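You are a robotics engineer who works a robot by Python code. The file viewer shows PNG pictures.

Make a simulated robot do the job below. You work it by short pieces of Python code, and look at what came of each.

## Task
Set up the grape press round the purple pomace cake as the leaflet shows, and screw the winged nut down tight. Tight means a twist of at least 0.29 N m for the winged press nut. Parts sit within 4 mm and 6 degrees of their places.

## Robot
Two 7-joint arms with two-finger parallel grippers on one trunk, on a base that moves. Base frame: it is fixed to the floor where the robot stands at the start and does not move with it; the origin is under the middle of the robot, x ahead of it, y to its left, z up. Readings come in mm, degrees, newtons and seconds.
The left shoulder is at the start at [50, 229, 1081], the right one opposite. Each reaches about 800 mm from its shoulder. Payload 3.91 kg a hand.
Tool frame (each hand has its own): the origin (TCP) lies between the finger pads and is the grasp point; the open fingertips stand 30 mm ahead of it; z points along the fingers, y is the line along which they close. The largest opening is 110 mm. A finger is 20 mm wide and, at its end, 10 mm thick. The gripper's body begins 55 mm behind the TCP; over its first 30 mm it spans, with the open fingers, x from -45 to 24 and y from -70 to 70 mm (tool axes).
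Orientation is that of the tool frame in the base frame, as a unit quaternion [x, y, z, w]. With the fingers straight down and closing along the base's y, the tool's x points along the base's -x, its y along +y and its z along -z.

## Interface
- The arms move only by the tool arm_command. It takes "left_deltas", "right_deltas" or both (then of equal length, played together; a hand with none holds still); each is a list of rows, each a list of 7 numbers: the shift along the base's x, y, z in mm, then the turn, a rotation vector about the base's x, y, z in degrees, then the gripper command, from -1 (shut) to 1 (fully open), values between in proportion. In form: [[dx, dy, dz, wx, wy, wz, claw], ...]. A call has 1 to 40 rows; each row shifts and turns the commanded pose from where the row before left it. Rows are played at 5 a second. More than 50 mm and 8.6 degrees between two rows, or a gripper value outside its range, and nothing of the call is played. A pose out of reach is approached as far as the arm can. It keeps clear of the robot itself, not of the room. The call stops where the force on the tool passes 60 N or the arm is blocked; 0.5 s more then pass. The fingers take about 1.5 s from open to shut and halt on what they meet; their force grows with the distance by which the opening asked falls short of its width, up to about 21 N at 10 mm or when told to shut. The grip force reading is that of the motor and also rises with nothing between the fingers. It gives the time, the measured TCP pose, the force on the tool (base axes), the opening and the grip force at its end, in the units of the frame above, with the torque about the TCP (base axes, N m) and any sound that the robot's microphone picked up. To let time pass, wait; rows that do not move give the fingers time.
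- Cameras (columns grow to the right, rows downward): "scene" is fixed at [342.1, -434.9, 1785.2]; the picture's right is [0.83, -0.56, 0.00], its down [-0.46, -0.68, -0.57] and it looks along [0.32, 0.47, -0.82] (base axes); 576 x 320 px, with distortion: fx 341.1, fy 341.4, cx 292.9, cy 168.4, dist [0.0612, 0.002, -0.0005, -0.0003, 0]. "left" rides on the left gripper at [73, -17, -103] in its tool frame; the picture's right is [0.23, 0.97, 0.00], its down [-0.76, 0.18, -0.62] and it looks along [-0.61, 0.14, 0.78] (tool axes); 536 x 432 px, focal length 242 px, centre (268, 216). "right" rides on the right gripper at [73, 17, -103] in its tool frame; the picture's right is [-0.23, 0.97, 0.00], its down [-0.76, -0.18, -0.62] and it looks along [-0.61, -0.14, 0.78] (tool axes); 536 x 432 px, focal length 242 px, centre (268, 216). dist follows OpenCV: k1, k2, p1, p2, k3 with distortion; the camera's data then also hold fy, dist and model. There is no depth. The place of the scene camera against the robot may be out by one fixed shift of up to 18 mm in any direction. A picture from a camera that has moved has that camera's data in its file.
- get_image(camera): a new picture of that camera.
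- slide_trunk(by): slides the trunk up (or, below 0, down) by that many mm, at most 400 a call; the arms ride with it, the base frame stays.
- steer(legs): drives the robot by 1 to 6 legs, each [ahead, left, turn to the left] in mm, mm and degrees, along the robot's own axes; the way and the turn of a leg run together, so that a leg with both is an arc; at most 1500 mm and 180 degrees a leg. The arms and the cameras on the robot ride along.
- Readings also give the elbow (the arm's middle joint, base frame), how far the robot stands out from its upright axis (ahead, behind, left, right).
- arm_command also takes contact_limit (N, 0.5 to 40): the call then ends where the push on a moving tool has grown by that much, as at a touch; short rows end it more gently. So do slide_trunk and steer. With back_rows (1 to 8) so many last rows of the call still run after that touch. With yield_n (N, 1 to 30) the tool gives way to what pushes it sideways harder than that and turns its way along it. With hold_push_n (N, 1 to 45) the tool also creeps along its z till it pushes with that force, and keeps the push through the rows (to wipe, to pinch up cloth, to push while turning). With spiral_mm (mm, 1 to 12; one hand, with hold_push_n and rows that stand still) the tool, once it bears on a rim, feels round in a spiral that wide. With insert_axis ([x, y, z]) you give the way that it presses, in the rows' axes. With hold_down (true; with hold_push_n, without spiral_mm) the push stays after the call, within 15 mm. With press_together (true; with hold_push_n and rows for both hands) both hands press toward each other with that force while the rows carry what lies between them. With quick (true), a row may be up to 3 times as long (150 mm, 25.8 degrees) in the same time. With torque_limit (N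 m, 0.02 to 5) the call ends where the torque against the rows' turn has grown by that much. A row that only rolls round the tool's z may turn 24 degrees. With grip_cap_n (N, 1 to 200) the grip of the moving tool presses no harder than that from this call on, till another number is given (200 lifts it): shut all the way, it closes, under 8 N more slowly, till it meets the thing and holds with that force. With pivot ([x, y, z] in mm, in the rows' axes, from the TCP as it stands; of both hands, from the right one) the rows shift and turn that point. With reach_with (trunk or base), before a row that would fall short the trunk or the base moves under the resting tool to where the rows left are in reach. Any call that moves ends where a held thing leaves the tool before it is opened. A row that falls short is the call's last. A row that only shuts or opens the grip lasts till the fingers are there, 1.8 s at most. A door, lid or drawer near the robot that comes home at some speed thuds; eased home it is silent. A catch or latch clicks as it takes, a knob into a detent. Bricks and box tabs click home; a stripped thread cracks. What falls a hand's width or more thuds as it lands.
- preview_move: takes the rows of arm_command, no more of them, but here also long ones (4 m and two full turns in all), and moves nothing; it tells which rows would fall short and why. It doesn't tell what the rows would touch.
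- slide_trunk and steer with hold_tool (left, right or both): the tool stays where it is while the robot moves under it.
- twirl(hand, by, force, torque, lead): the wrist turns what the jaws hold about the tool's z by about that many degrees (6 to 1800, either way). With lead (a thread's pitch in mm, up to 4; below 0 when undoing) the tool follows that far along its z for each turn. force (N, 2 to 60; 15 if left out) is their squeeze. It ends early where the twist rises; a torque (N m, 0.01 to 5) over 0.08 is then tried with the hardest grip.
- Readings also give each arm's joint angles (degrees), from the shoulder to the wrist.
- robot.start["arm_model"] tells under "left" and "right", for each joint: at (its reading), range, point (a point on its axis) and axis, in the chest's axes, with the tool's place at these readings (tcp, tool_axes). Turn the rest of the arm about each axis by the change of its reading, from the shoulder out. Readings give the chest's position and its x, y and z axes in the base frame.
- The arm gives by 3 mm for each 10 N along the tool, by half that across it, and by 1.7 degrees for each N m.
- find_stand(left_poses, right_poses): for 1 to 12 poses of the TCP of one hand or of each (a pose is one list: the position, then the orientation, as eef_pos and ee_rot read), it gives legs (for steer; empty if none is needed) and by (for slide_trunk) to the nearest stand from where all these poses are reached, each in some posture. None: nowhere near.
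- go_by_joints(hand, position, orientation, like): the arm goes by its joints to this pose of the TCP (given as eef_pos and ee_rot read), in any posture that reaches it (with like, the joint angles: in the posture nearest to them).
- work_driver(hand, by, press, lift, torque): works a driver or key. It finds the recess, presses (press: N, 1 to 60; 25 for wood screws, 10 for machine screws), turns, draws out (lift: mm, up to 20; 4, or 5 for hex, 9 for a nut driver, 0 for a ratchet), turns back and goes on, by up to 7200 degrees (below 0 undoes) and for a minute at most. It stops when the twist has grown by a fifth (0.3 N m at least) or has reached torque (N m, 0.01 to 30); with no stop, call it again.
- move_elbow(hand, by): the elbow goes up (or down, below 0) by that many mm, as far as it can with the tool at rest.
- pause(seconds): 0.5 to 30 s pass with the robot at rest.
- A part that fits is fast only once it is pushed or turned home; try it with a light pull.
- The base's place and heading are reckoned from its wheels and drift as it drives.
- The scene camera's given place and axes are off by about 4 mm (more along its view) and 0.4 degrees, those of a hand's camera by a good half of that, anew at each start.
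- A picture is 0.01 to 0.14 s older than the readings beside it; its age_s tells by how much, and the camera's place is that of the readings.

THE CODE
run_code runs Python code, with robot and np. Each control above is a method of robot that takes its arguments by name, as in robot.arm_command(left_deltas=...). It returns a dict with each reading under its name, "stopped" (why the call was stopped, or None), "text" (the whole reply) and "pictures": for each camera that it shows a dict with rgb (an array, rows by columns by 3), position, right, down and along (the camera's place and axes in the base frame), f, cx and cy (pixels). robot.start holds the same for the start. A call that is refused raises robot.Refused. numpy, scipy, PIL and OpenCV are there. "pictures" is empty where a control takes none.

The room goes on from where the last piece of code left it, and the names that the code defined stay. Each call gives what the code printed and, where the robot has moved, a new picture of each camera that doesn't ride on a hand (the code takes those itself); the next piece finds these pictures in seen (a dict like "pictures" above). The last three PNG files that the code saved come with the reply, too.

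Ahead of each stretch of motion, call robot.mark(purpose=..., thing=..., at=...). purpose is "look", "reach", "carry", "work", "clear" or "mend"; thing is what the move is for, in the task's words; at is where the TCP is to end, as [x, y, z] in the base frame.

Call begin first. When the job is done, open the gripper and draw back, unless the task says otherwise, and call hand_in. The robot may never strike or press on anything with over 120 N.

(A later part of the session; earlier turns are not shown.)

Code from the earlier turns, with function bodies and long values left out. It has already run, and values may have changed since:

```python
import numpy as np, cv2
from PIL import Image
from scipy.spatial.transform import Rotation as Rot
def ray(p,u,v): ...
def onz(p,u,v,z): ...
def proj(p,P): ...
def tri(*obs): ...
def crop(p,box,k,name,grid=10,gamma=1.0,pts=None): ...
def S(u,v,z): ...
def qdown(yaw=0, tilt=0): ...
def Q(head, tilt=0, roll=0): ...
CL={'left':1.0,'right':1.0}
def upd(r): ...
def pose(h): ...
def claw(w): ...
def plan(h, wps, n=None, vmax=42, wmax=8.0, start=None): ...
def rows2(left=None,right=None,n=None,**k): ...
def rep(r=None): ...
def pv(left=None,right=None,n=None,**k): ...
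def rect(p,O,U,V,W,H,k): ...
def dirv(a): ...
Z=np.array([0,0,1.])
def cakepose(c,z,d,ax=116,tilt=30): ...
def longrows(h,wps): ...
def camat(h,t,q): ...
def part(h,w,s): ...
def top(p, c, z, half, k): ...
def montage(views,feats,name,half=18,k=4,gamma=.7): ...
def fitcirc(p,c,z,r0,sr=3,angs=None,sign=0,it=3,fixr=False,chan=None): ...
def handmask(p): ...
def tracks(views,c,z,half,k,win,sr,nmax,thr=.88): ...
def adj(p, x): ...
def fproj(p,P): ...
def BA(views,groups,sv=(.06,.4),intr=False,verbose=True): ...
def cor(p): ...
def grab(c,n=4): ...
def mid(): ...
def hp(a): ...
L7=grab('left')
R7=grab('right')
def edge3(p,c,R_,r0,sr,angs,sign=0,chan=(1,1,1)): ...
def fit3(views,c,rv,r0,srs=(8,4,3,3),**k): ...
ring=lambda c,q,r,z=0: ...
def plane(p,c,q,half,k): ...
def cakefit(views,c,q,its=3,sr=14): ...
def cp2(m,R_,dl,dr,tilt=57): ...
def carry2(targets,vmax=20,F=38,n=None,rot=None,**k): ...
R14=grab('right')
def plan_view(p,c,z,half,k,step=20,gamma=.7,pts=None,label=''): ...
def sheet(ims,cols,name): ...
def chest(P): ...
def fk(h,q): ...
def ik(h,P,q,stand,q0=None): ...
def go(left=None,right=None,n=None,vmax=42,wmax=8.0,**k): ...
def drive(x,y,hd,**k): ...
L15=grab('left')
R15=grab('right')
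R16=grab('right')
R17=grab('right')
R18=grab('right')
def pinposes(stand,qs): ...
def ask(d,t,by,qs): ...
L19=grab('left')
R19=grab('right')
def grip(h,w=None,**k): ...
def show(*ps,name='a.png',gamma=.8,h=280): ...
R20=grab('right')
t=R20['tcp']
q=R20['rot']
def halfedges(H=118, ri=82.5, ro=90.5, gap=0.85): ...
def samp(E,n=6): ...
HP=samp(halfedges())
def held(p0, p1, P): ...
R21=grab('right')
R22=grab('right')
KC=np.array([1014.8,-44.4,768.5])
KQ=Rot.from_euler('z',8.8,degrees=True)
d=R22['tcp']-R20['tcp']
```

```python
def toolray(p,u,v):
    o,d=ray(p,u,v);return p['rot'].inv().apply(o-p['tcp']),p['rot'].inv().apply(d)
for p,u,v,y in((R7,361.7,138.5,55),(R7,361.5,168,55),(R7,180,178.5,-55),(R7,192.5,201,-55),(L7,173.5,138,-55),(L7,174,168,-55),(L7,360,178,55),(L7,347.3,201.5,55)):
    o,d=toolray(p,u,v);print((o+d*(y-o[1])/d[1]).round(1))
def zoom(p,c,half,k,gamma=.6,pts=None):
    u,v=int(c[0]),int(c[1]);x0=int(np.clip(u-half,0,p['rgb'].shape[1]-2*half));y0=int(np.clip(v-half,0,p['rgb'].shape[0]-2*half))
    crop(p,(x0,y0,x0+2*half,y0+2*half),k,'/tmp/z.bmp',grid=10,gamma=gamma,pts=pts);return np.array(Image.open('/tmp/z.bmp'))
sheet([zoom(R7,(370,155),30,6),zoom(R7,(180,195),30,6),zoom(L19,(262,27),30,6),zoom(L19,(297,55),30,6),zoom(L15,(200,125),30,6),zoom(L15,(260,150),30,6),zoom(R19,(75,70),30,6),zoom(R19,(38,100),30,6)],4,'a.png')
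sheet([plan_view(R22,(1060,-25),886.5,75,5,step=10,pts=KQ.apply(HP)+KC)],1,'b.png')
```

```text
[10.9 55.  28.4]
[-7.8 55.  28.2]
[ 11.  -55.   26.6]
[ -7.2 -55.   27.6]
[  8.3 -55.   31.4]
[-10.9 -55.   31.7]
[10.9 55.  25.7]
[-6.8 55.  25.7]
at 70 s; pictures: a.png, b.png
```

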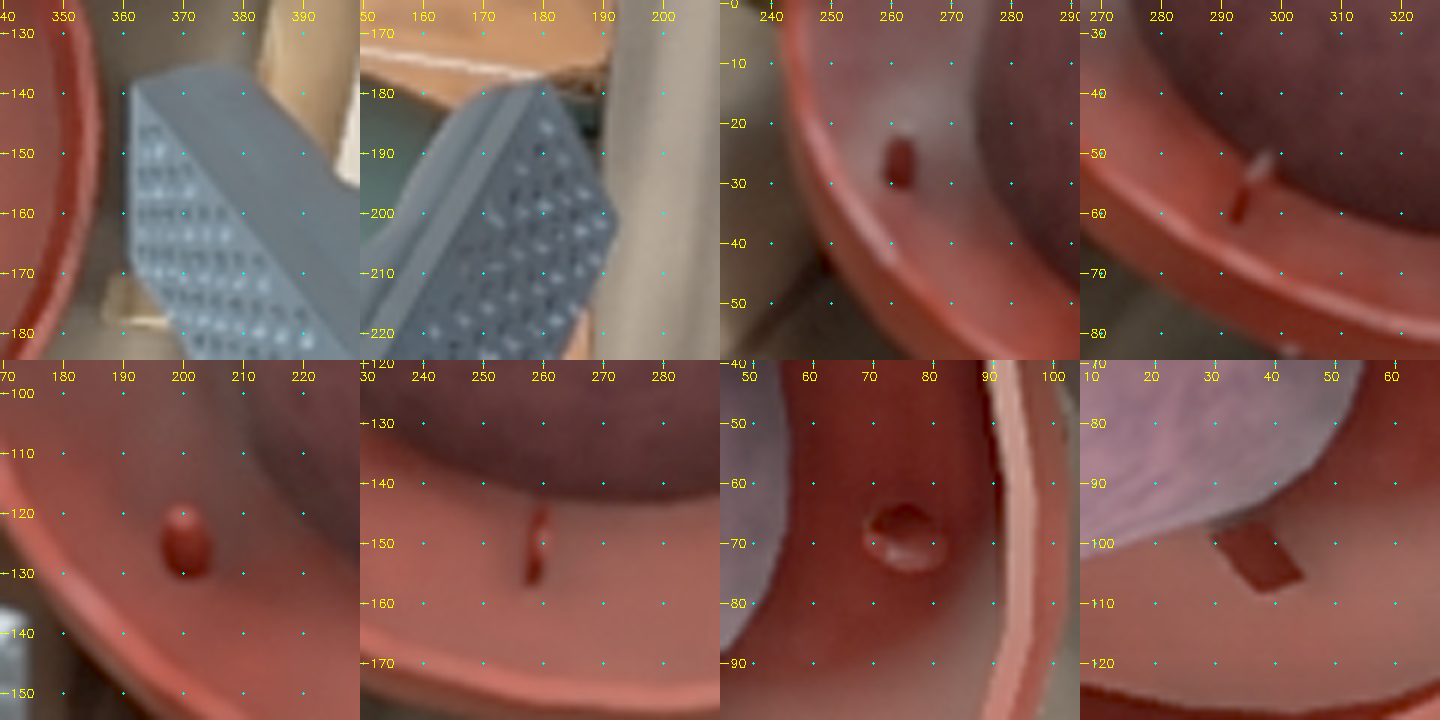

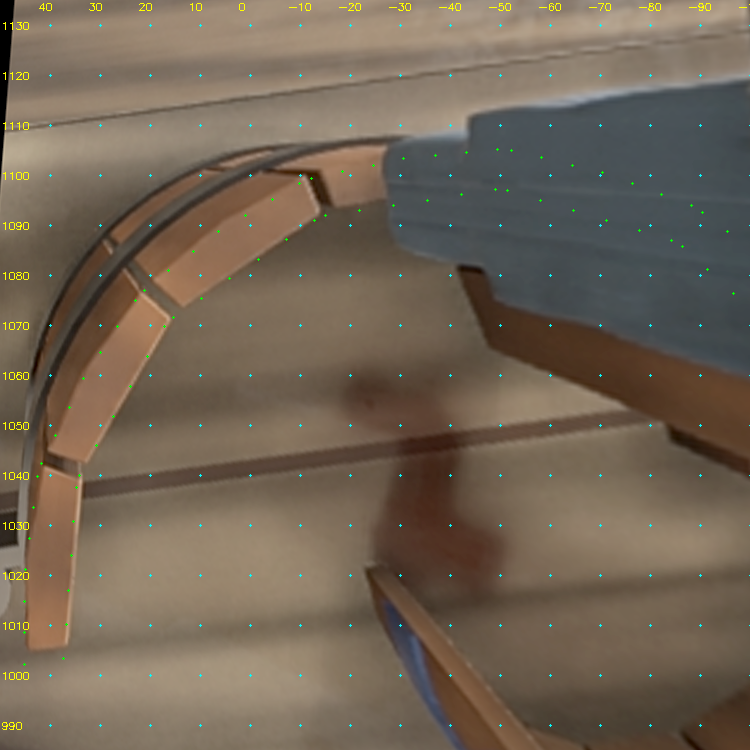

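```python
robot.mark(purpose='mend',thing='basket half with black hoops',at=[1100,-32,882])
go(right=[((1100,-32,922),Q(98.8),claw(28)),((1100.3,-32.2,882),None,None)],n=7)
grip('right')
R23=grab('right')
robot.mark(purpose='carry',thing='basket half with black hoops',at=[824,92,942])
r=upd(robot.arm_command(right_deltas=[[0,0,2,0,0,0,-1],[0,-.5,3,0,0,0,-1],[0,-.5,3,0,0,0,-1],[0,0,2,0,0,0,-1]]));rep(r)
R24=grab('right')
KC=np.array([1017,-45.5,768.5]);d=R24['tcp']-R23['tcp']
sheet([plan_view(R23,(1060,-25),886.5,75,5,step=10,pts=KQ.apply(HP)+KC),plan_view(R24,np.array([1060,-25])+d[:2],886.5+d[2],75,5,step=10,pts=KQ.apply(HP)+KC+d)],2,'b.png')
show(R23,R24)
```

```text
stopped: None | t 71.6
left [610.2 437.2 945.8] z [ 0.426 -0.725 -0.542] x [ 0.276 -0.466  0.841] F [-1.2, -0.1, -0.4] T [0.0, 0.0, 0.0] w 110.0 0.1 
   J [81.2, 72.1, -83.7, 106.2, -39.9, 62.5, -72.0] elb [229.3, 565.8, 1055.5]
right [1100.4  -33.3  881.6] z [-0.003  0.003 -1.   ] x [-0.152  0.988  0.003] F [-0.3, -0.1, -0.3] T [-0.01, -0.03, -0.02] w 27.7 0.1 
   J [94.3, 43.7, -100.5, 43.7, -82.3, 87.1, -67.4] elb [831.3, -171.9, 1084.1]
base [363.4, 40.4, 31.8] chest [363.7, 42.3, 1070.9]
>> right joints allow a turn about the tool's z of: [240.0, -100.0]
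>> stops so far: 2
stopped: None | t 72.4
left [610.1 437.3 945.7] z [ 0.426 -0.725 -0.542] x [ 0.276 -0.466  0.841] F [0.7, -0.2, 0.2] T [0.03, 0.03, 0.02] w 110.0 0.0 
   J [81.2, 72.1, -83.7, 106.2, -39.9, 62.5, -72.0] elb [229.3, 565.8, 1055.5]
right [1100.4  -31.5  881.4] z [-0.002  0.004 -1.   ] x [-0.152  0.988  0.004] F [-1.5, 1.5, -0.9] T [0.03, 0.0, 0.01] w 9.9 20.9 
   J [94.2, 43.7, -100.4, 43.9, -82.3, 87.1, -67.2] elb [831.3, -171.9, 1084.1]
base [363.4, 40.4, 31.8] chest [363.6, 42.4, 1070.9]
>> right joints allow a turn about the tool's z of: [240.0, -100.0]
>> stops so far: 2
stopped: None | t 73.6
left [610.5 437.2 945.8] z [ 0.423 -0.727 -0.541] x [ 0.276 -0.465  0.841] F [0.4, 0.6, 0.0] T [0.01, -0.01, 0.01] w 110.0 0.1 
   J [81.2, 72.1, -83.7, 106.2, -39.9, 62.5, -72.0] elb [229.3, 565.8, 1055.5]
right [1100.7  -32.8  893.1] z [ 0.001  0.002 -1.   ] x [-0.152  0.988  0.001] F [0.2, -0.3, -4.4] T [-0.02, -0.17, 0.0] w 9.9 20.6 
   J [95.4, 44.1, -100.3, 44.3, -82.5, 88.0, -67.2] elb [835.0, -172.6, 1090.2]
base [363.4, 40.4, 31.8] chest [363.9, 42.3, 1070.9]
>> right joints allow a turn about the tool's z of: [240.0, -100.0]
>> stops so far: 2
at 74 s; pictures: scene, b.png, a.png
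```

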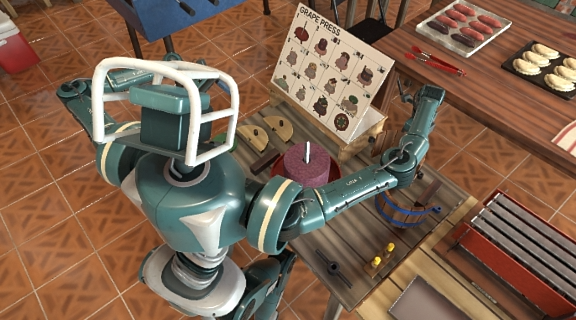

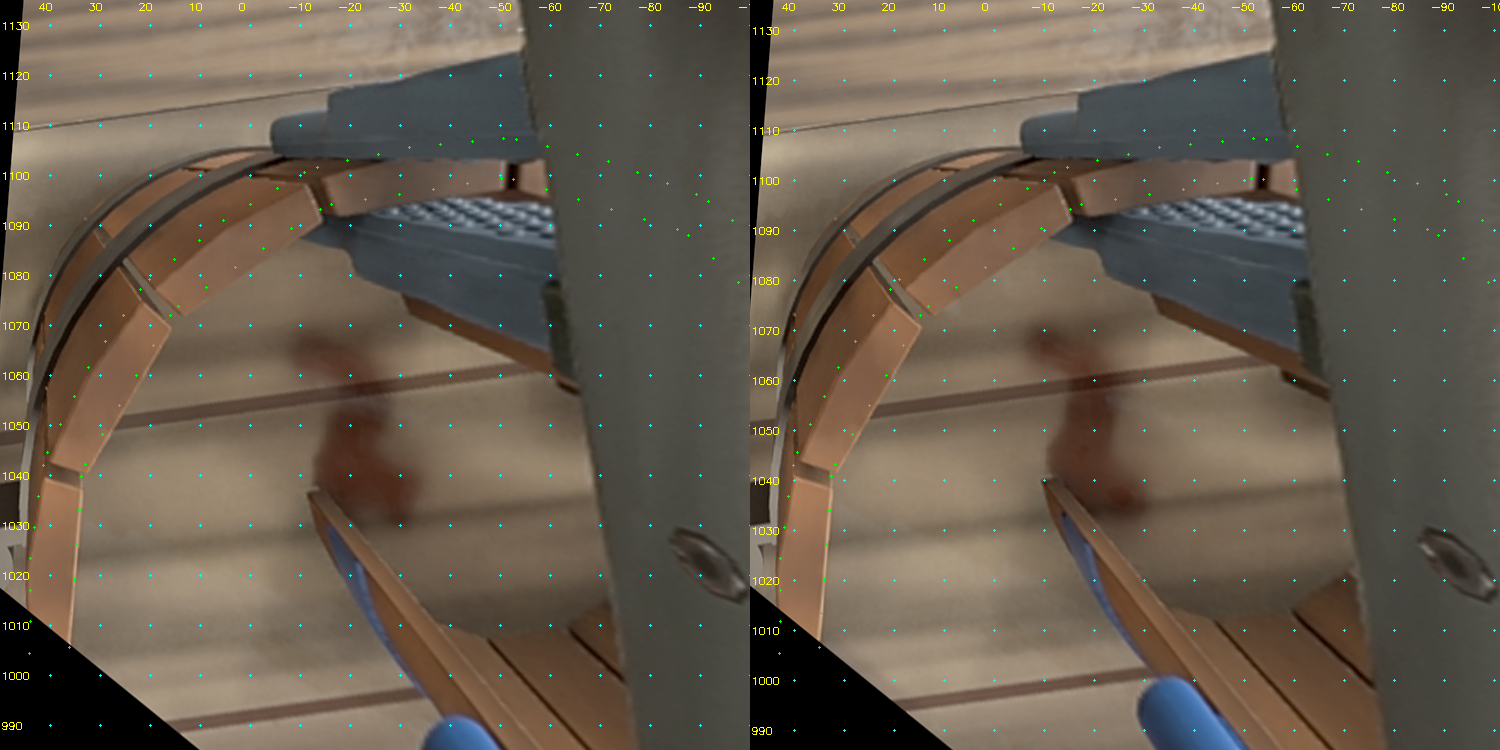

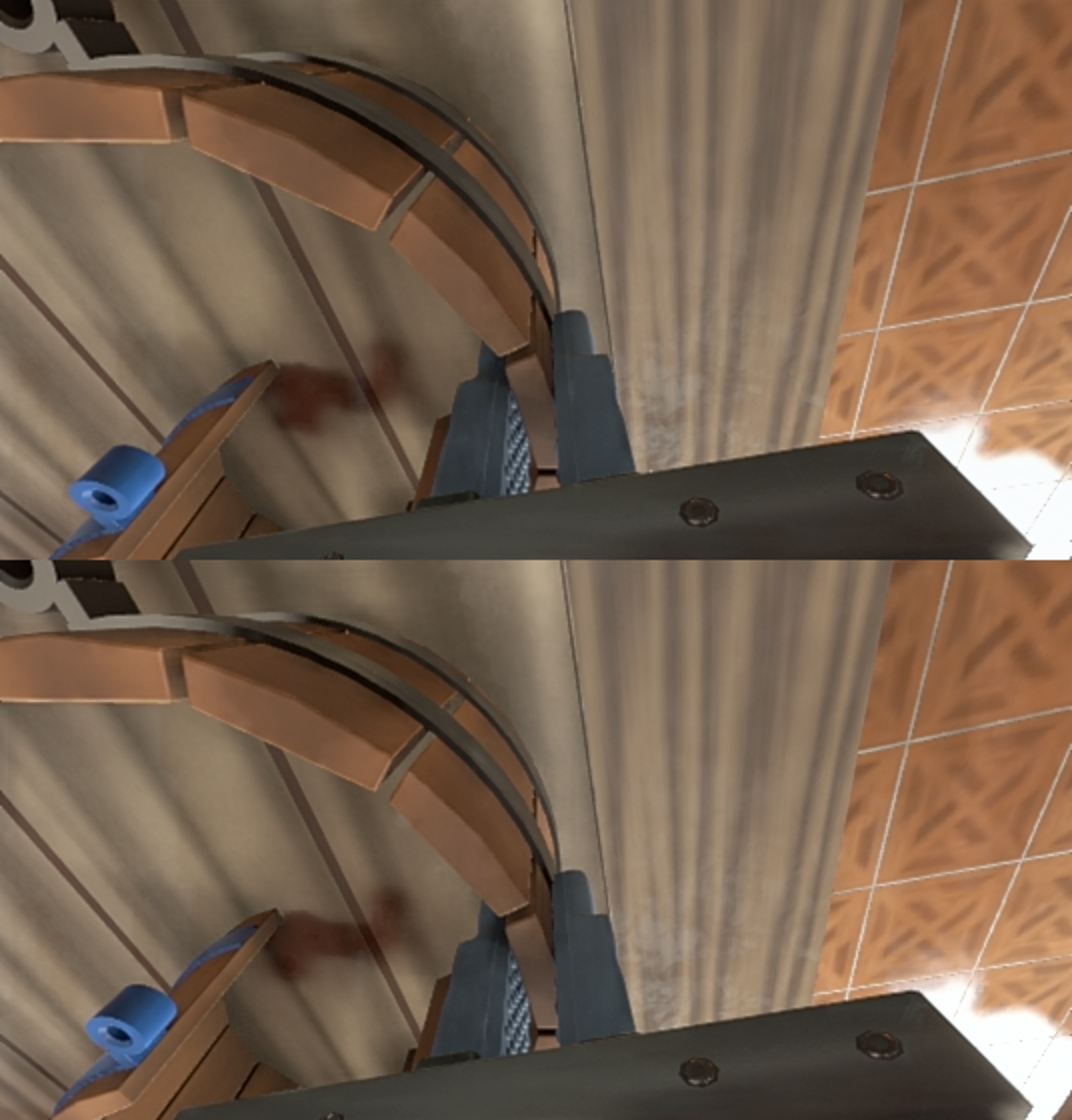

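```python
print('tray',fitcirc(R19,(739,83),825,122,4,angs=np.arange(-100,-10,2),sign=-1,chan=[1,-1,0],fixr=True))
KIN=(R23['rot'].inv().apply(np.array([1015.7,-45.6,768.5])-R23['tcp']),R23['rot'].inv()*Rot.from_euler('z',8.6,degrees=True))
W=[((1082,-42,960),None,None),((1020,-52,1036),None,None),((930,-45,1045),None,None),((882,0,1045),None,None),((868,55,1043),None,None),((830,93,1032),Q(97.8),None)]
pv(right=W,vmax=24)
go(right=W,vmax=24)
R25=grab('right');L25=grab('left')
def inhand(p,IN): return p['tcp']+p['rot'].apply(IN[0]),p['rot']*IN[1]
c,q=inhand(R25,KIN);print(c,q.as_rotvec(degrees=True))
show(R25,L25)
```

```text
tray (array([736.38,  85.55, 825.  ]), 122.0, 1.49, 35)
21 rows: every row is in reach
stopped: None | t 78.1
left [610.4 437.3 945.6] z [ 0.423 -0.727 -0.541] x [ 0.276 -0.465  0.841] F [0.2, -0.2, 0.9] T [0.0, 0.01, -0.04] w 110.0 0.1 
   J [81.2, 72.1, -83.7, 106.2, -39.9, 62.5, -72.0] elb [228.2, 566.6, 1057.7]
right [ 828.8   93.6 1031.4] z [-0.003 -0.    -1.   ] x [-0.14  0.99  0.  ] F [-0.7, 0.3, -3.5] T [0.03, -0.12, -0.03] w 9.9 21.1 
   J [115.5, 47.3, -94.2, 105.0, -69.3, 99.5, -7.5] elb [814.1, -205.6, 1165.6]
base [363.4, 40.4, 31.8] chest [365.2, 40.7, 1071.1]
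>> right joints allow a turn about the tool's z of: [200.0, -170.0]
>> stops so far: 2
[745.06249865  79.91577459 918.18274657] [-0.22738878 -0.04383114  7.91773242]
at 78 s; pictures: scene, a.png
```

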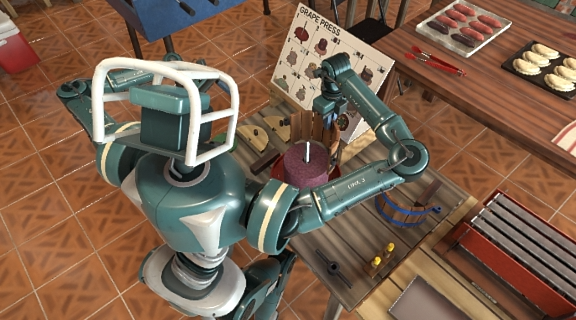

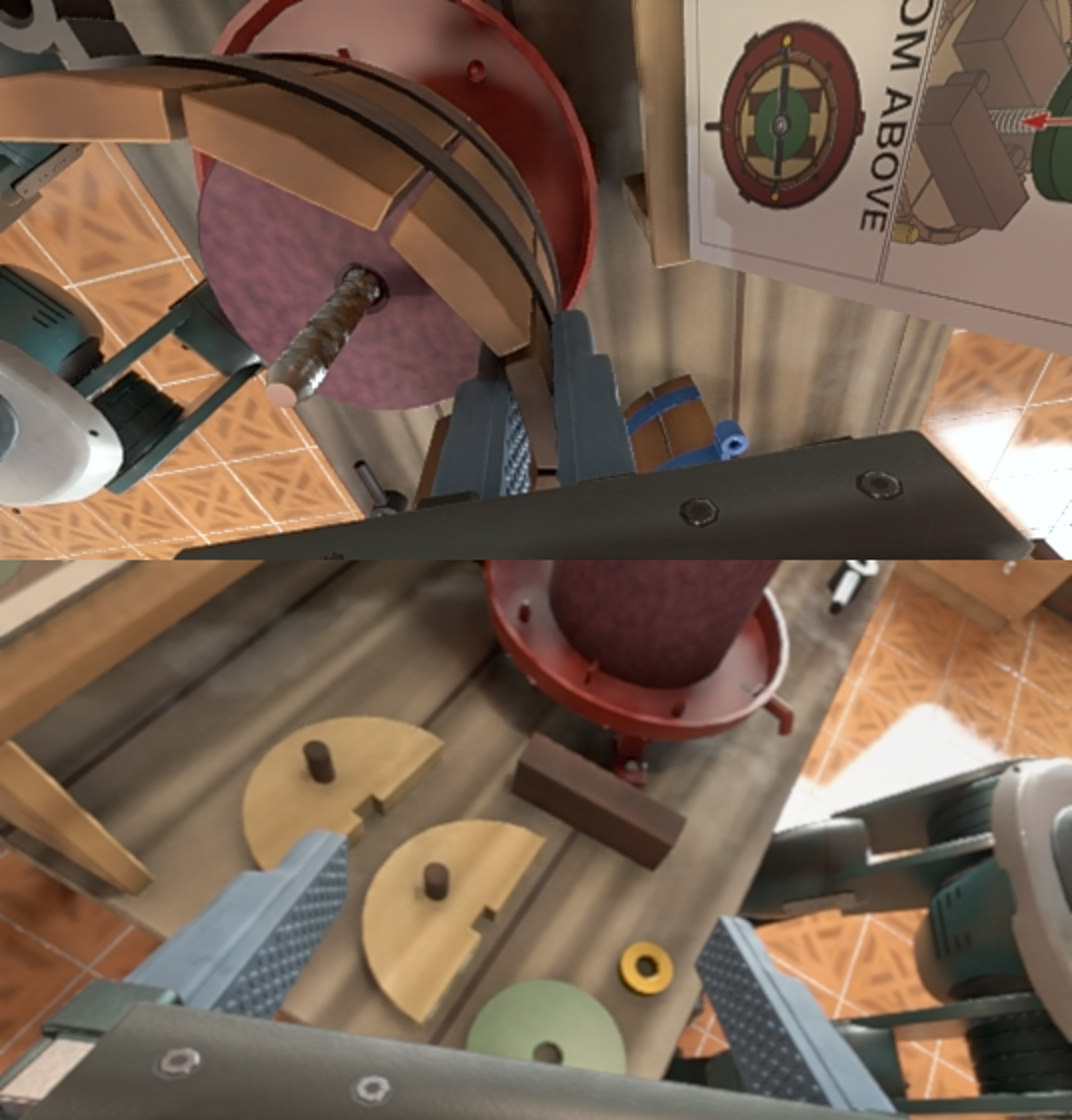

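```python
print('spindle',fitcirc(R25,onz(R25,141.5,197.5,1003),1003,5,2.5))
print('cake',fitcirc(R25,(739,82),906.5,75,6,angs=np.arange(140,250,3),sign=-1,chan=(.3,-1,.7),fixr=True))
print('tray',fitcirc(R25,(739,82),825,122,6,angs=np.r_[np.arange(-25,55,2)],sign=-1,chan=[1,-1,0],fixr=True))
print('tray ref',fitcirc(R7,(741,79),825,122,4,angs=np.arange(-40,220,3),sign=-1,chan=[1,-1,0]),fitcirc(L7,(741,79),825,122,4,angs=np.arange(-40,220,3),sign=-1,chan=[1,-1,0]))
print('rib',onz(R25,172,26,812),'stud',onz(R25,238,35,815))
print('ref rib',tri((R7,290.6,100),(L7,229.7,193.5)),'stud',tri((R7,328,116.5),(L7,200.3,165)),tri((R7,250.5,108),(L7,266.5,202.5)))
sheet([plan_view(R25,(770,140),808,70,5,step=10),plan_view(R7,(770,140),808,70,5,step=10),plan_view(R19,(780,10),808,70,5,step=10),plan_view(R14,(780,10),808,70,5,step=10)],2,'a.png')
Ul=-dirv(97.6);Vl=-(np.sin(np.radians(28))*dirv(7.6)+np.cos(np.radians(28))*Z)
BRc=onz(R25,345,129,885);print(BRc)
Image.fromarray((255*(rect(R25,BRc-Ul*115-Vl*205,Ul,Vl,120,210,6)/255.)**.7).astype('u1')).save('b.png')
```

```text
spindle (array([ 740.96,   83.46, 1003.  ]), 4.99, 0.11, 70)
cake (array([740.45,  82.08, 906.5 ]), 75.0, 0.23, 35)
tray (array([741.2 ,  85.45, 825.  ]), 122.0, 0.22, 38)
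tray ref (array([742.43,  77.79, 825.  ]), 121.64, 0.2, 87) (array([741.13,  80.74, 825.  ]), 121.44, 0.21, 87)
rib [731.9627226  172.98472817 812.        ] stud [800.61247941 159.38129992 815.        ]
ref rib (array([730.5, 165.8, 806.2]), [1.2, 1.2]) stud (array([801.2, 156. , 800.3]), [0.4, 0.4]) (array([665.2, 138.4, 803.4]), [0.2, 0.2])
[905.46993214  74.33374456 885.        ]
at 78 s; pictures: a.png, b.png
```

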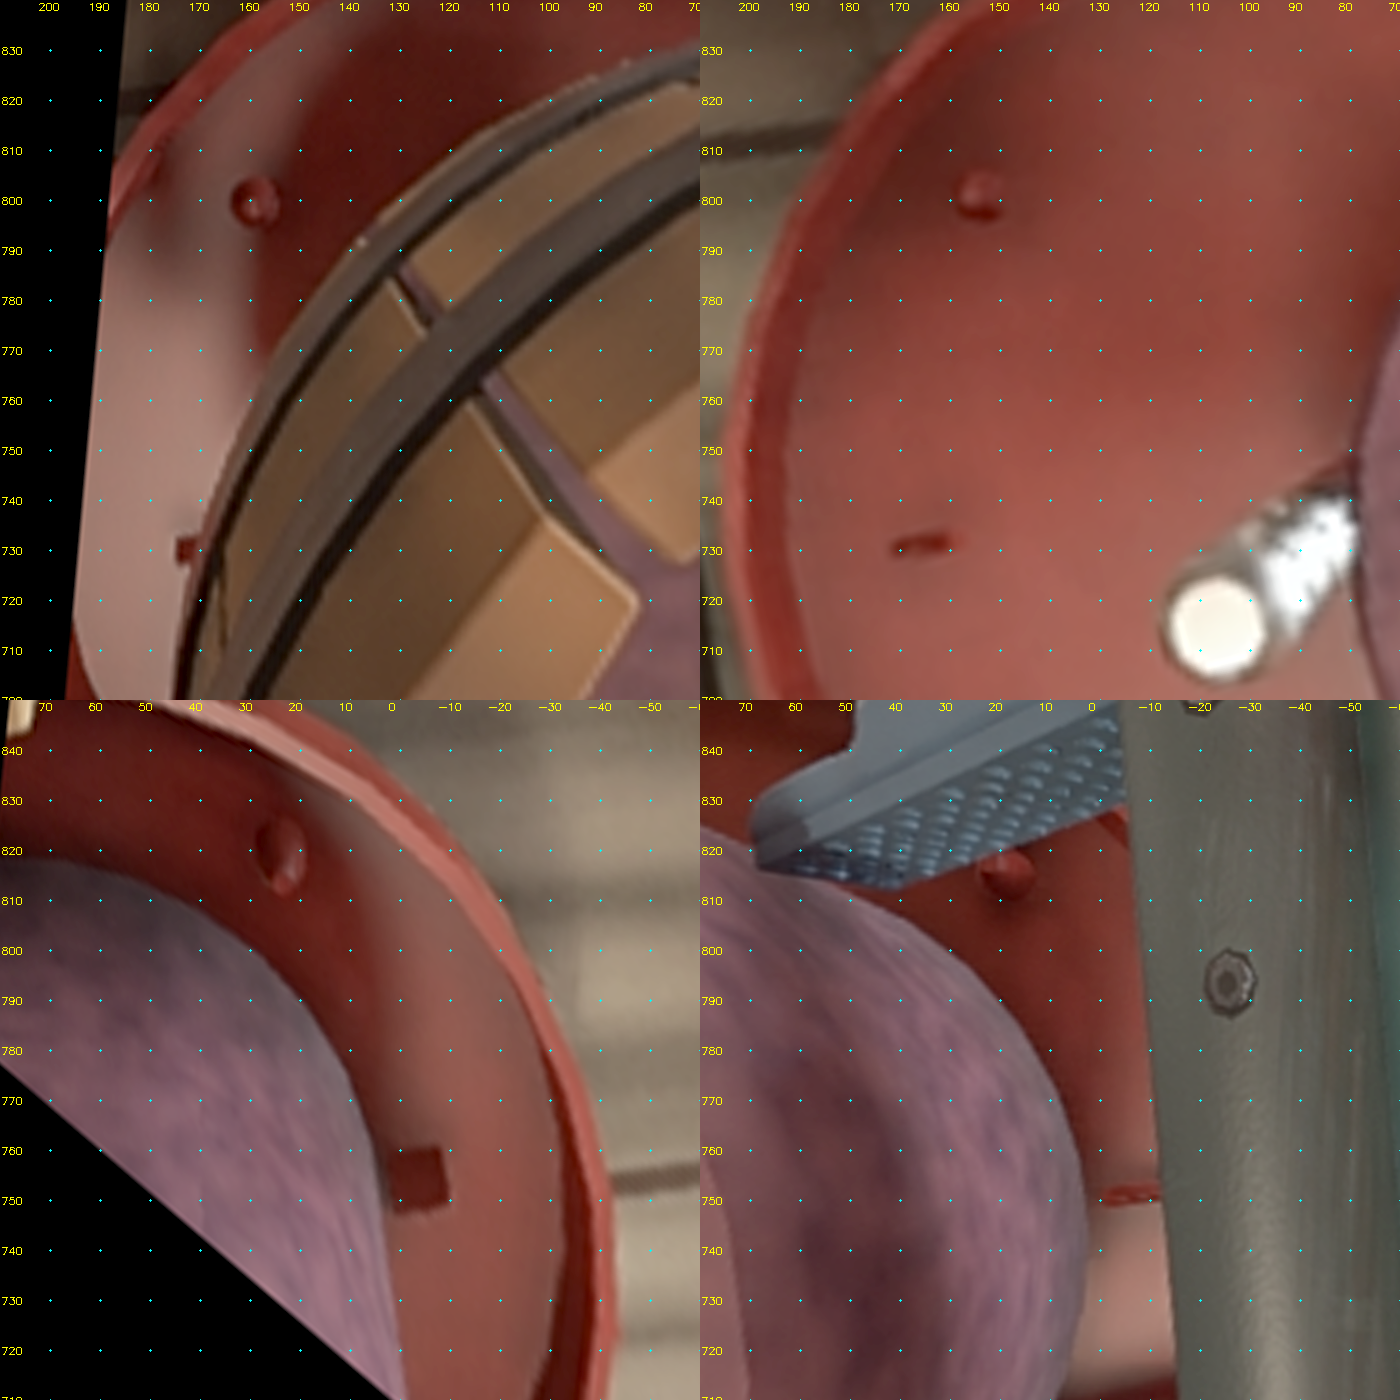

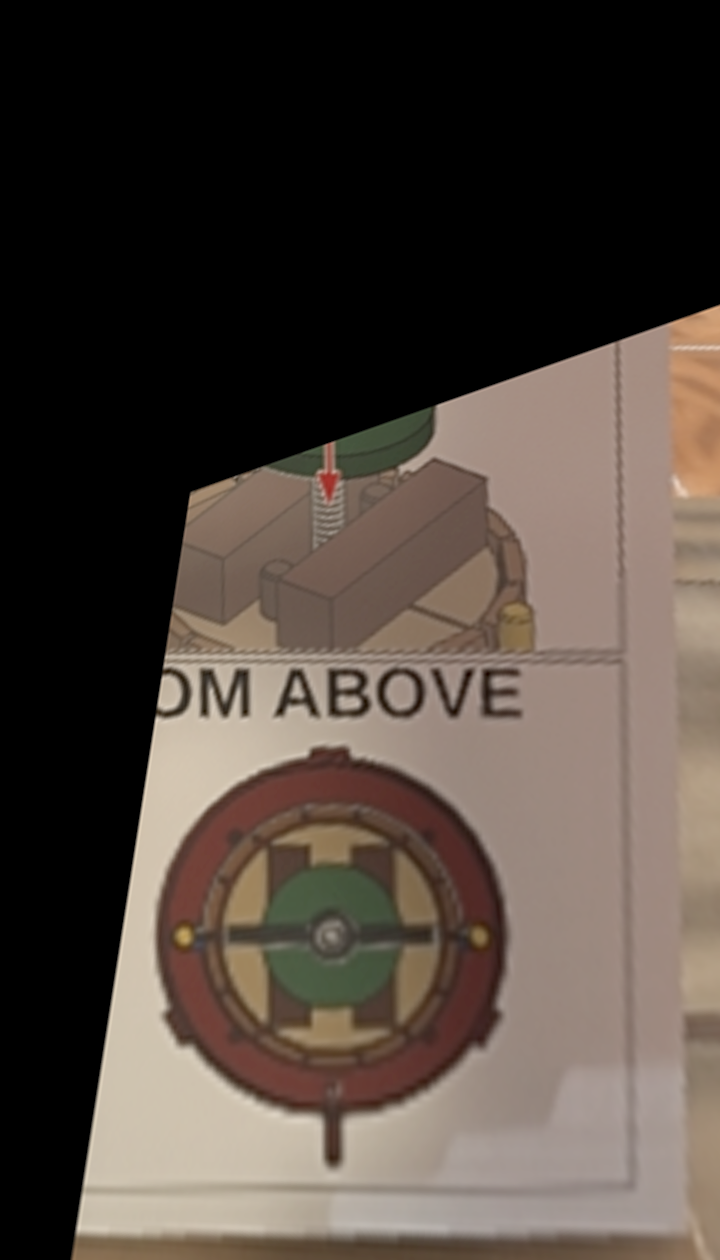

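```python
def tcpfor(IN,c,q):
    R_=q*IN[1].inv();return np.array(c,float)-R_.apply(IN[0]),R_
def Rz(a): return Rot.from_euler('z',a,degrees=True)
t,q=tcpfor(KIN,[740.4,83.6,824],Rz(7.6));print(t)
t[2]=937.5
go(right=[(t+[0.5,0,85],q,None),(t,None,None)],vmax=14)
R26=grab('right');L26=grab('left');S26=grab('scene')
c,q=inhand(R26,KIN);print(c,q.as_rotvec(degrees=True))
show(R26,L26)
sheet([plan_view(R26,(770,100),c[2]+118,100,5,step=10,pts=q.apply(HP)+c)],1,'b.png')
crop(L26,(230,0,400,100),7,'c.png',grid=0,gamma=.6)
```

```text
[824.70952447  96.07948781 937.47205093]
stopped: None | t 80.1
left [610.4 437.2 945.6] z [ 0.423 -0.727 -0.541] x [ 0.276 -0.465  0.841] F [-0.2, -0.2, 1.1] T [0.01, -0.01, 0.0] w 110.0 0.0 
   J [81.1, 72.1, -83.7, 106.2, -39.9, 62.4, -72.1] elb [228.6, 567.1, 1055.6]
right [825.6  97.8 937.8] z [ 0.  0. -1.] x [-0.131  0.991  0.   ] F [0.0, -0.5, -3.3] T [0.04, -0.13, -0.05] w 9.9 20.9 
   J [106.7, 49.0, -99.9, 111.4, -78.8, 88.6, -4.5] elb [820.8, -206.2, 1133.9]
base [363.4, 40.4, 31.8] chest [363.4, 41.2, 1072.1]
>> right joints allow a turn about the tool's z of: [180.0, -170.0]
>> stops so far: 2
[741.69918923  84.14204175 824.45225189] [-0.19793878 -0.1052113   7.45306736]
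at 80 s; pictures: scene, a.png, b.png, c.png
```

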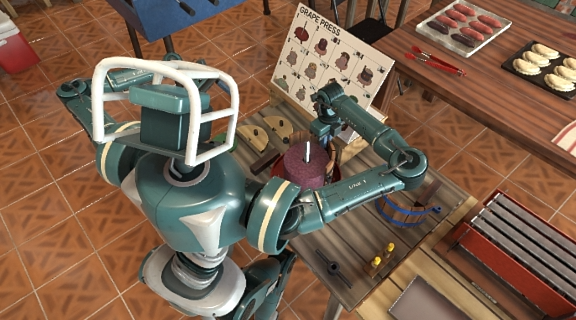

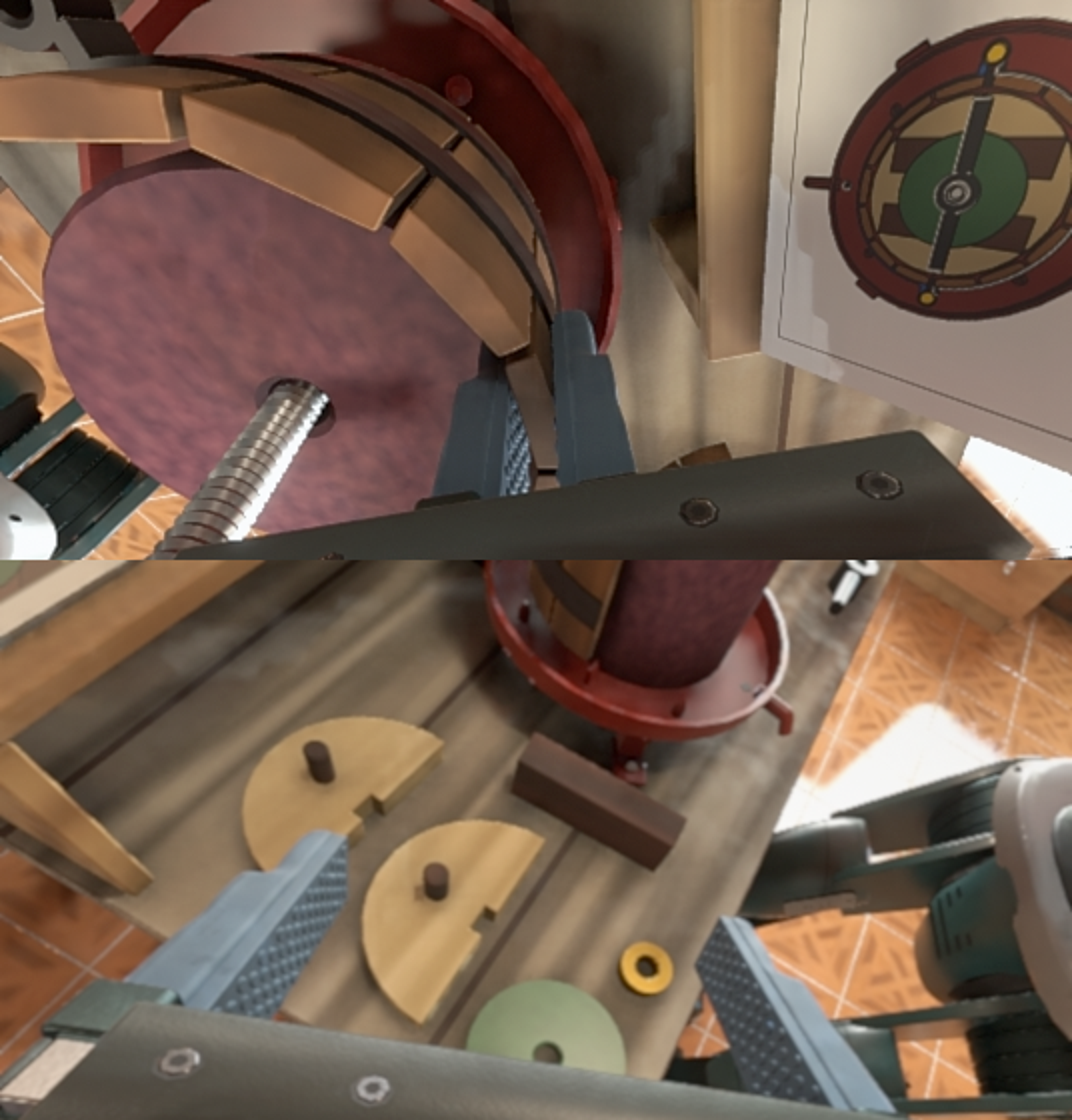

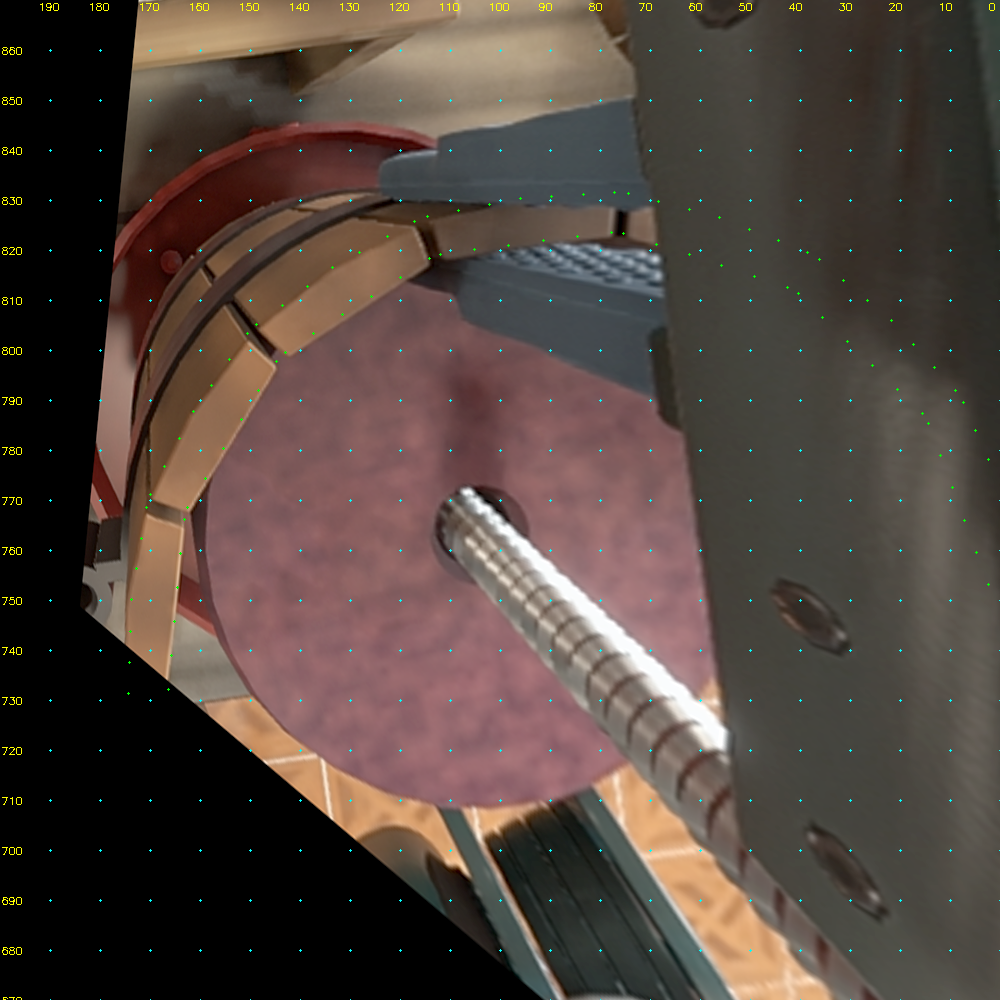

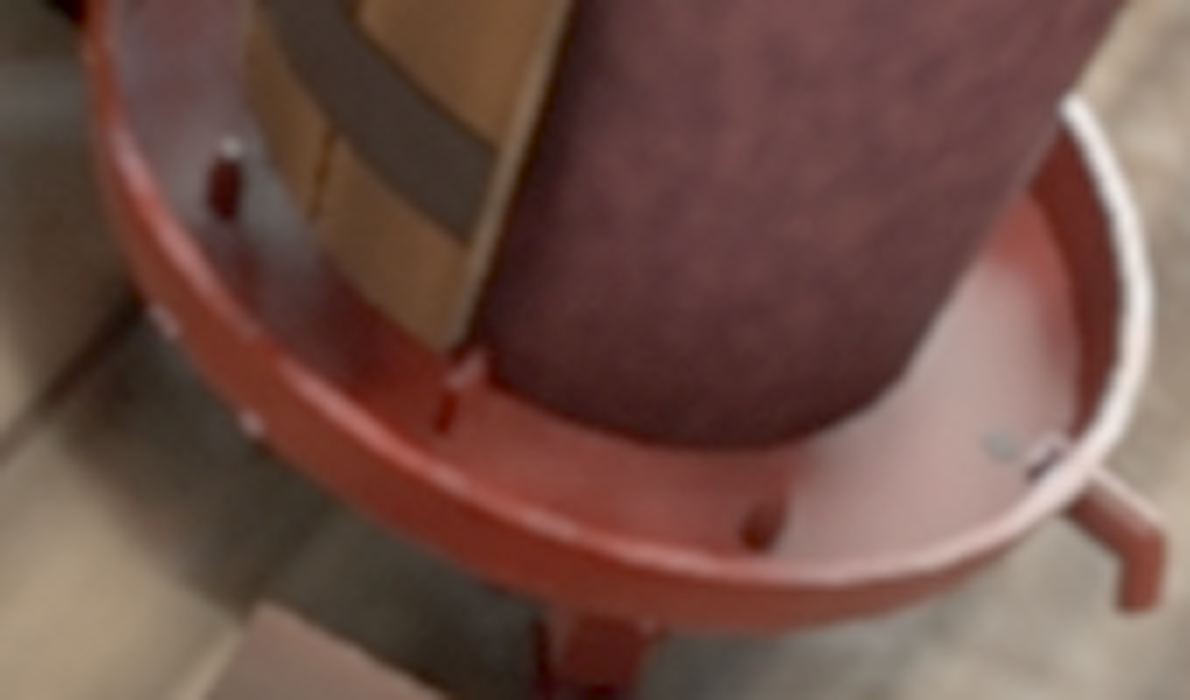

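```python
print('cake',fitcirc(R26,(740,83),906,75,4,angs=np.arange(125,240,3),sign=-1,chan=(.3,-1,.7)))
print('tray',fitcirc(R26,(741,84),825,121.6,4,angs=np.r_[np.arange(0,55,2)],sign=-1,chan=[1,-1,0],fixr=True),'stud',onz(R26,229,45,810))
r=upd(robot.arm_command(right_deltas=[[-.3,-.3,-1.3,0,0,0,-1]]*3,contact_limit=4));rep(r)
R27=grab('right');L27=grab('left')
c,q=inhand(R27,KIN);print(c,q.as_rotvec(degrees=True))
print('cake',fitcirc(R27,(740,83),906,75,4,angs=np.arange(125,240,3),sign=-1,chan=(.3,-1,.7)))
crop(L27,(230,0,400,100),7,'c.png',grid=0,gamma=.6)
BRc=onz(R26,380.5,175,885);print(BRc)
Image.fromarray((255*(rect(R26,BRc-Ul*100-Vl*100,Ul,Vl,100,105,10)/255.)**.7).astype('u1')).save('b.png')
```

```text
cake (array([738.86,  80.42, 906.  ]), 75.37, 0.31, 38)
tray (array([741.01,  85.02, 825.  ]), 121.6, 0.16, 26) stud [799.16405177 159.65682049 810.        ]
stopped: stopped in row 3 (right hand): the force on the tool changed by as much as was asked; the commanded pose now lies on the row's line, as far along as the tool got | t 81.2
left [610.3 437.1 945.6] z [ 0.423 -0.727 -0.541] x [ 0.276 -0.465  0.841] F [-0.2, 0.0, -0.2] T [-0.01, 0.0, 0.05] w 110.0 0.0 
   J [81.1, 72.1, -83.7, 106.2, -39.9, 62.4, -72.1] elb [228.6, 567.1, 1055.6]
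right [825.3  98.2 937.8] z [-0.002  0.001 -1.   ] x [-0.131  0.991  0.002] F [0.6, -0.9, -2.3] T [0.03, -0.08, 0.01] w 9.9 21.0 
   J [106.6, 48.9, -99.8, 111.3, -78.8, 88.7, -4.5] elb [820.8, -206.2, 1133.9]
base [363.4, 40.4, 31.8] chest [363.3, 41.2, 1072.0]
>> right joints allow a turn about the tool's z of: [180.0, -170.0]
>> stops so far: 2
>> stopped in row 3 (right hand): the force on the tool changed by as much as was asked; the commanded pose now lies on the row's line, as far along as the tool got
[741.33889976  84.59965139 824.54576801] [-0.15452975 -0.03941185  7.46690103]
cake (array([738.94,  80.46, 906.  ]), 75.55, 0.3, 38)
[905.33040905  75.39194912 885.        ]
at 81 s; pictures: scene, c.png, b.png
```

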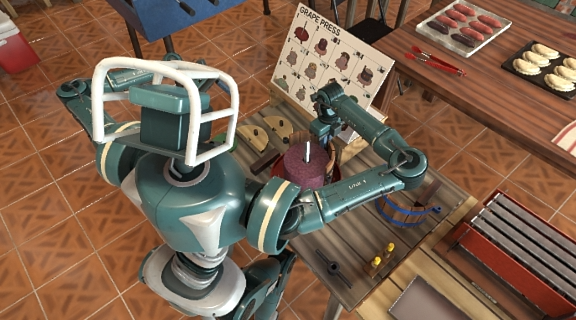

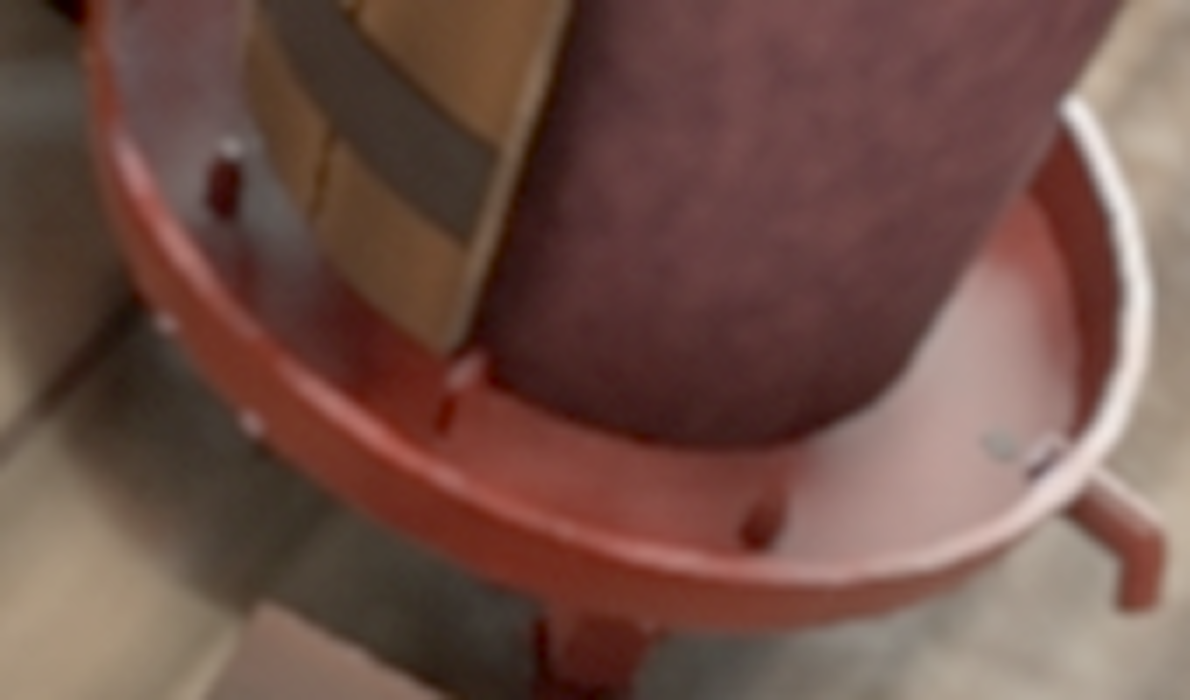

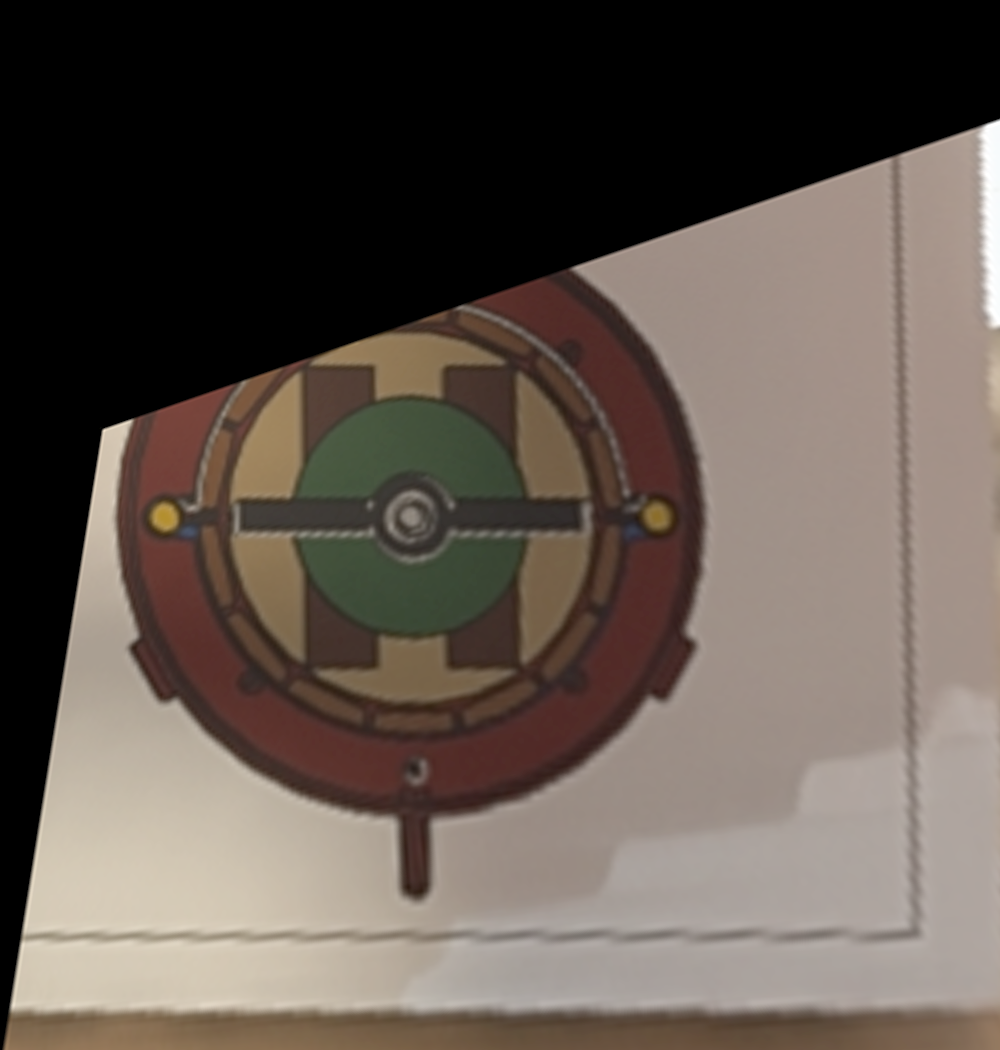

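```python
robot.mark(purpose='clear',thing='basket half with black hoops',at=[825,98,975])
grip('right',30)
R28=grab('right');L28=grab('left')
show(R28)
sheet([plan_view(R28,(770,100),926.5,100,5,step=10,pts=Rz(7.6).apply(HP)+[740.7,84,808.5])],1,'b.png')
crop(L28,(230,0,400,100),7,'c.png',grid=0,gamma=.6)
```

```text
stopped: None | t 82.0
left [610.2 437.2 945.7] z [ 0.426 -0.726 -0.54 ] x [ 0.275 -0.464  0.842] F [0.2, 0.2, 0.8] T [-0.02, -0.02, 0.03] w 110.0 0.0 
   J [81.1, 72.1, -83.7, 106.2, -39.9, 62.4, -72.1] elb [228.6, 567.1, 1055.6]
right [825.3  98.2 937.9] z [ 0.  0. -1.] x [-0.131  0.991  0.   ] F [-0.2, 0.0, 0.1] T [0.01, 0.0, 0.0] w 29.7 0.1 
   J [106.6, 48.9, -99.8, 111.3, -78.8, 88.7, -4.5] elb [820.8, -206.2, 1133.9]
base [363.4, 40.4, 31.8] chest [363.2, 41.2, 1072.1]
>> right joints allow a turn about the tool's z of: [180.0, -170.0]
>> stops so far: 2
at 82 s; pictures: scene, a.png, b.png, c.png
```

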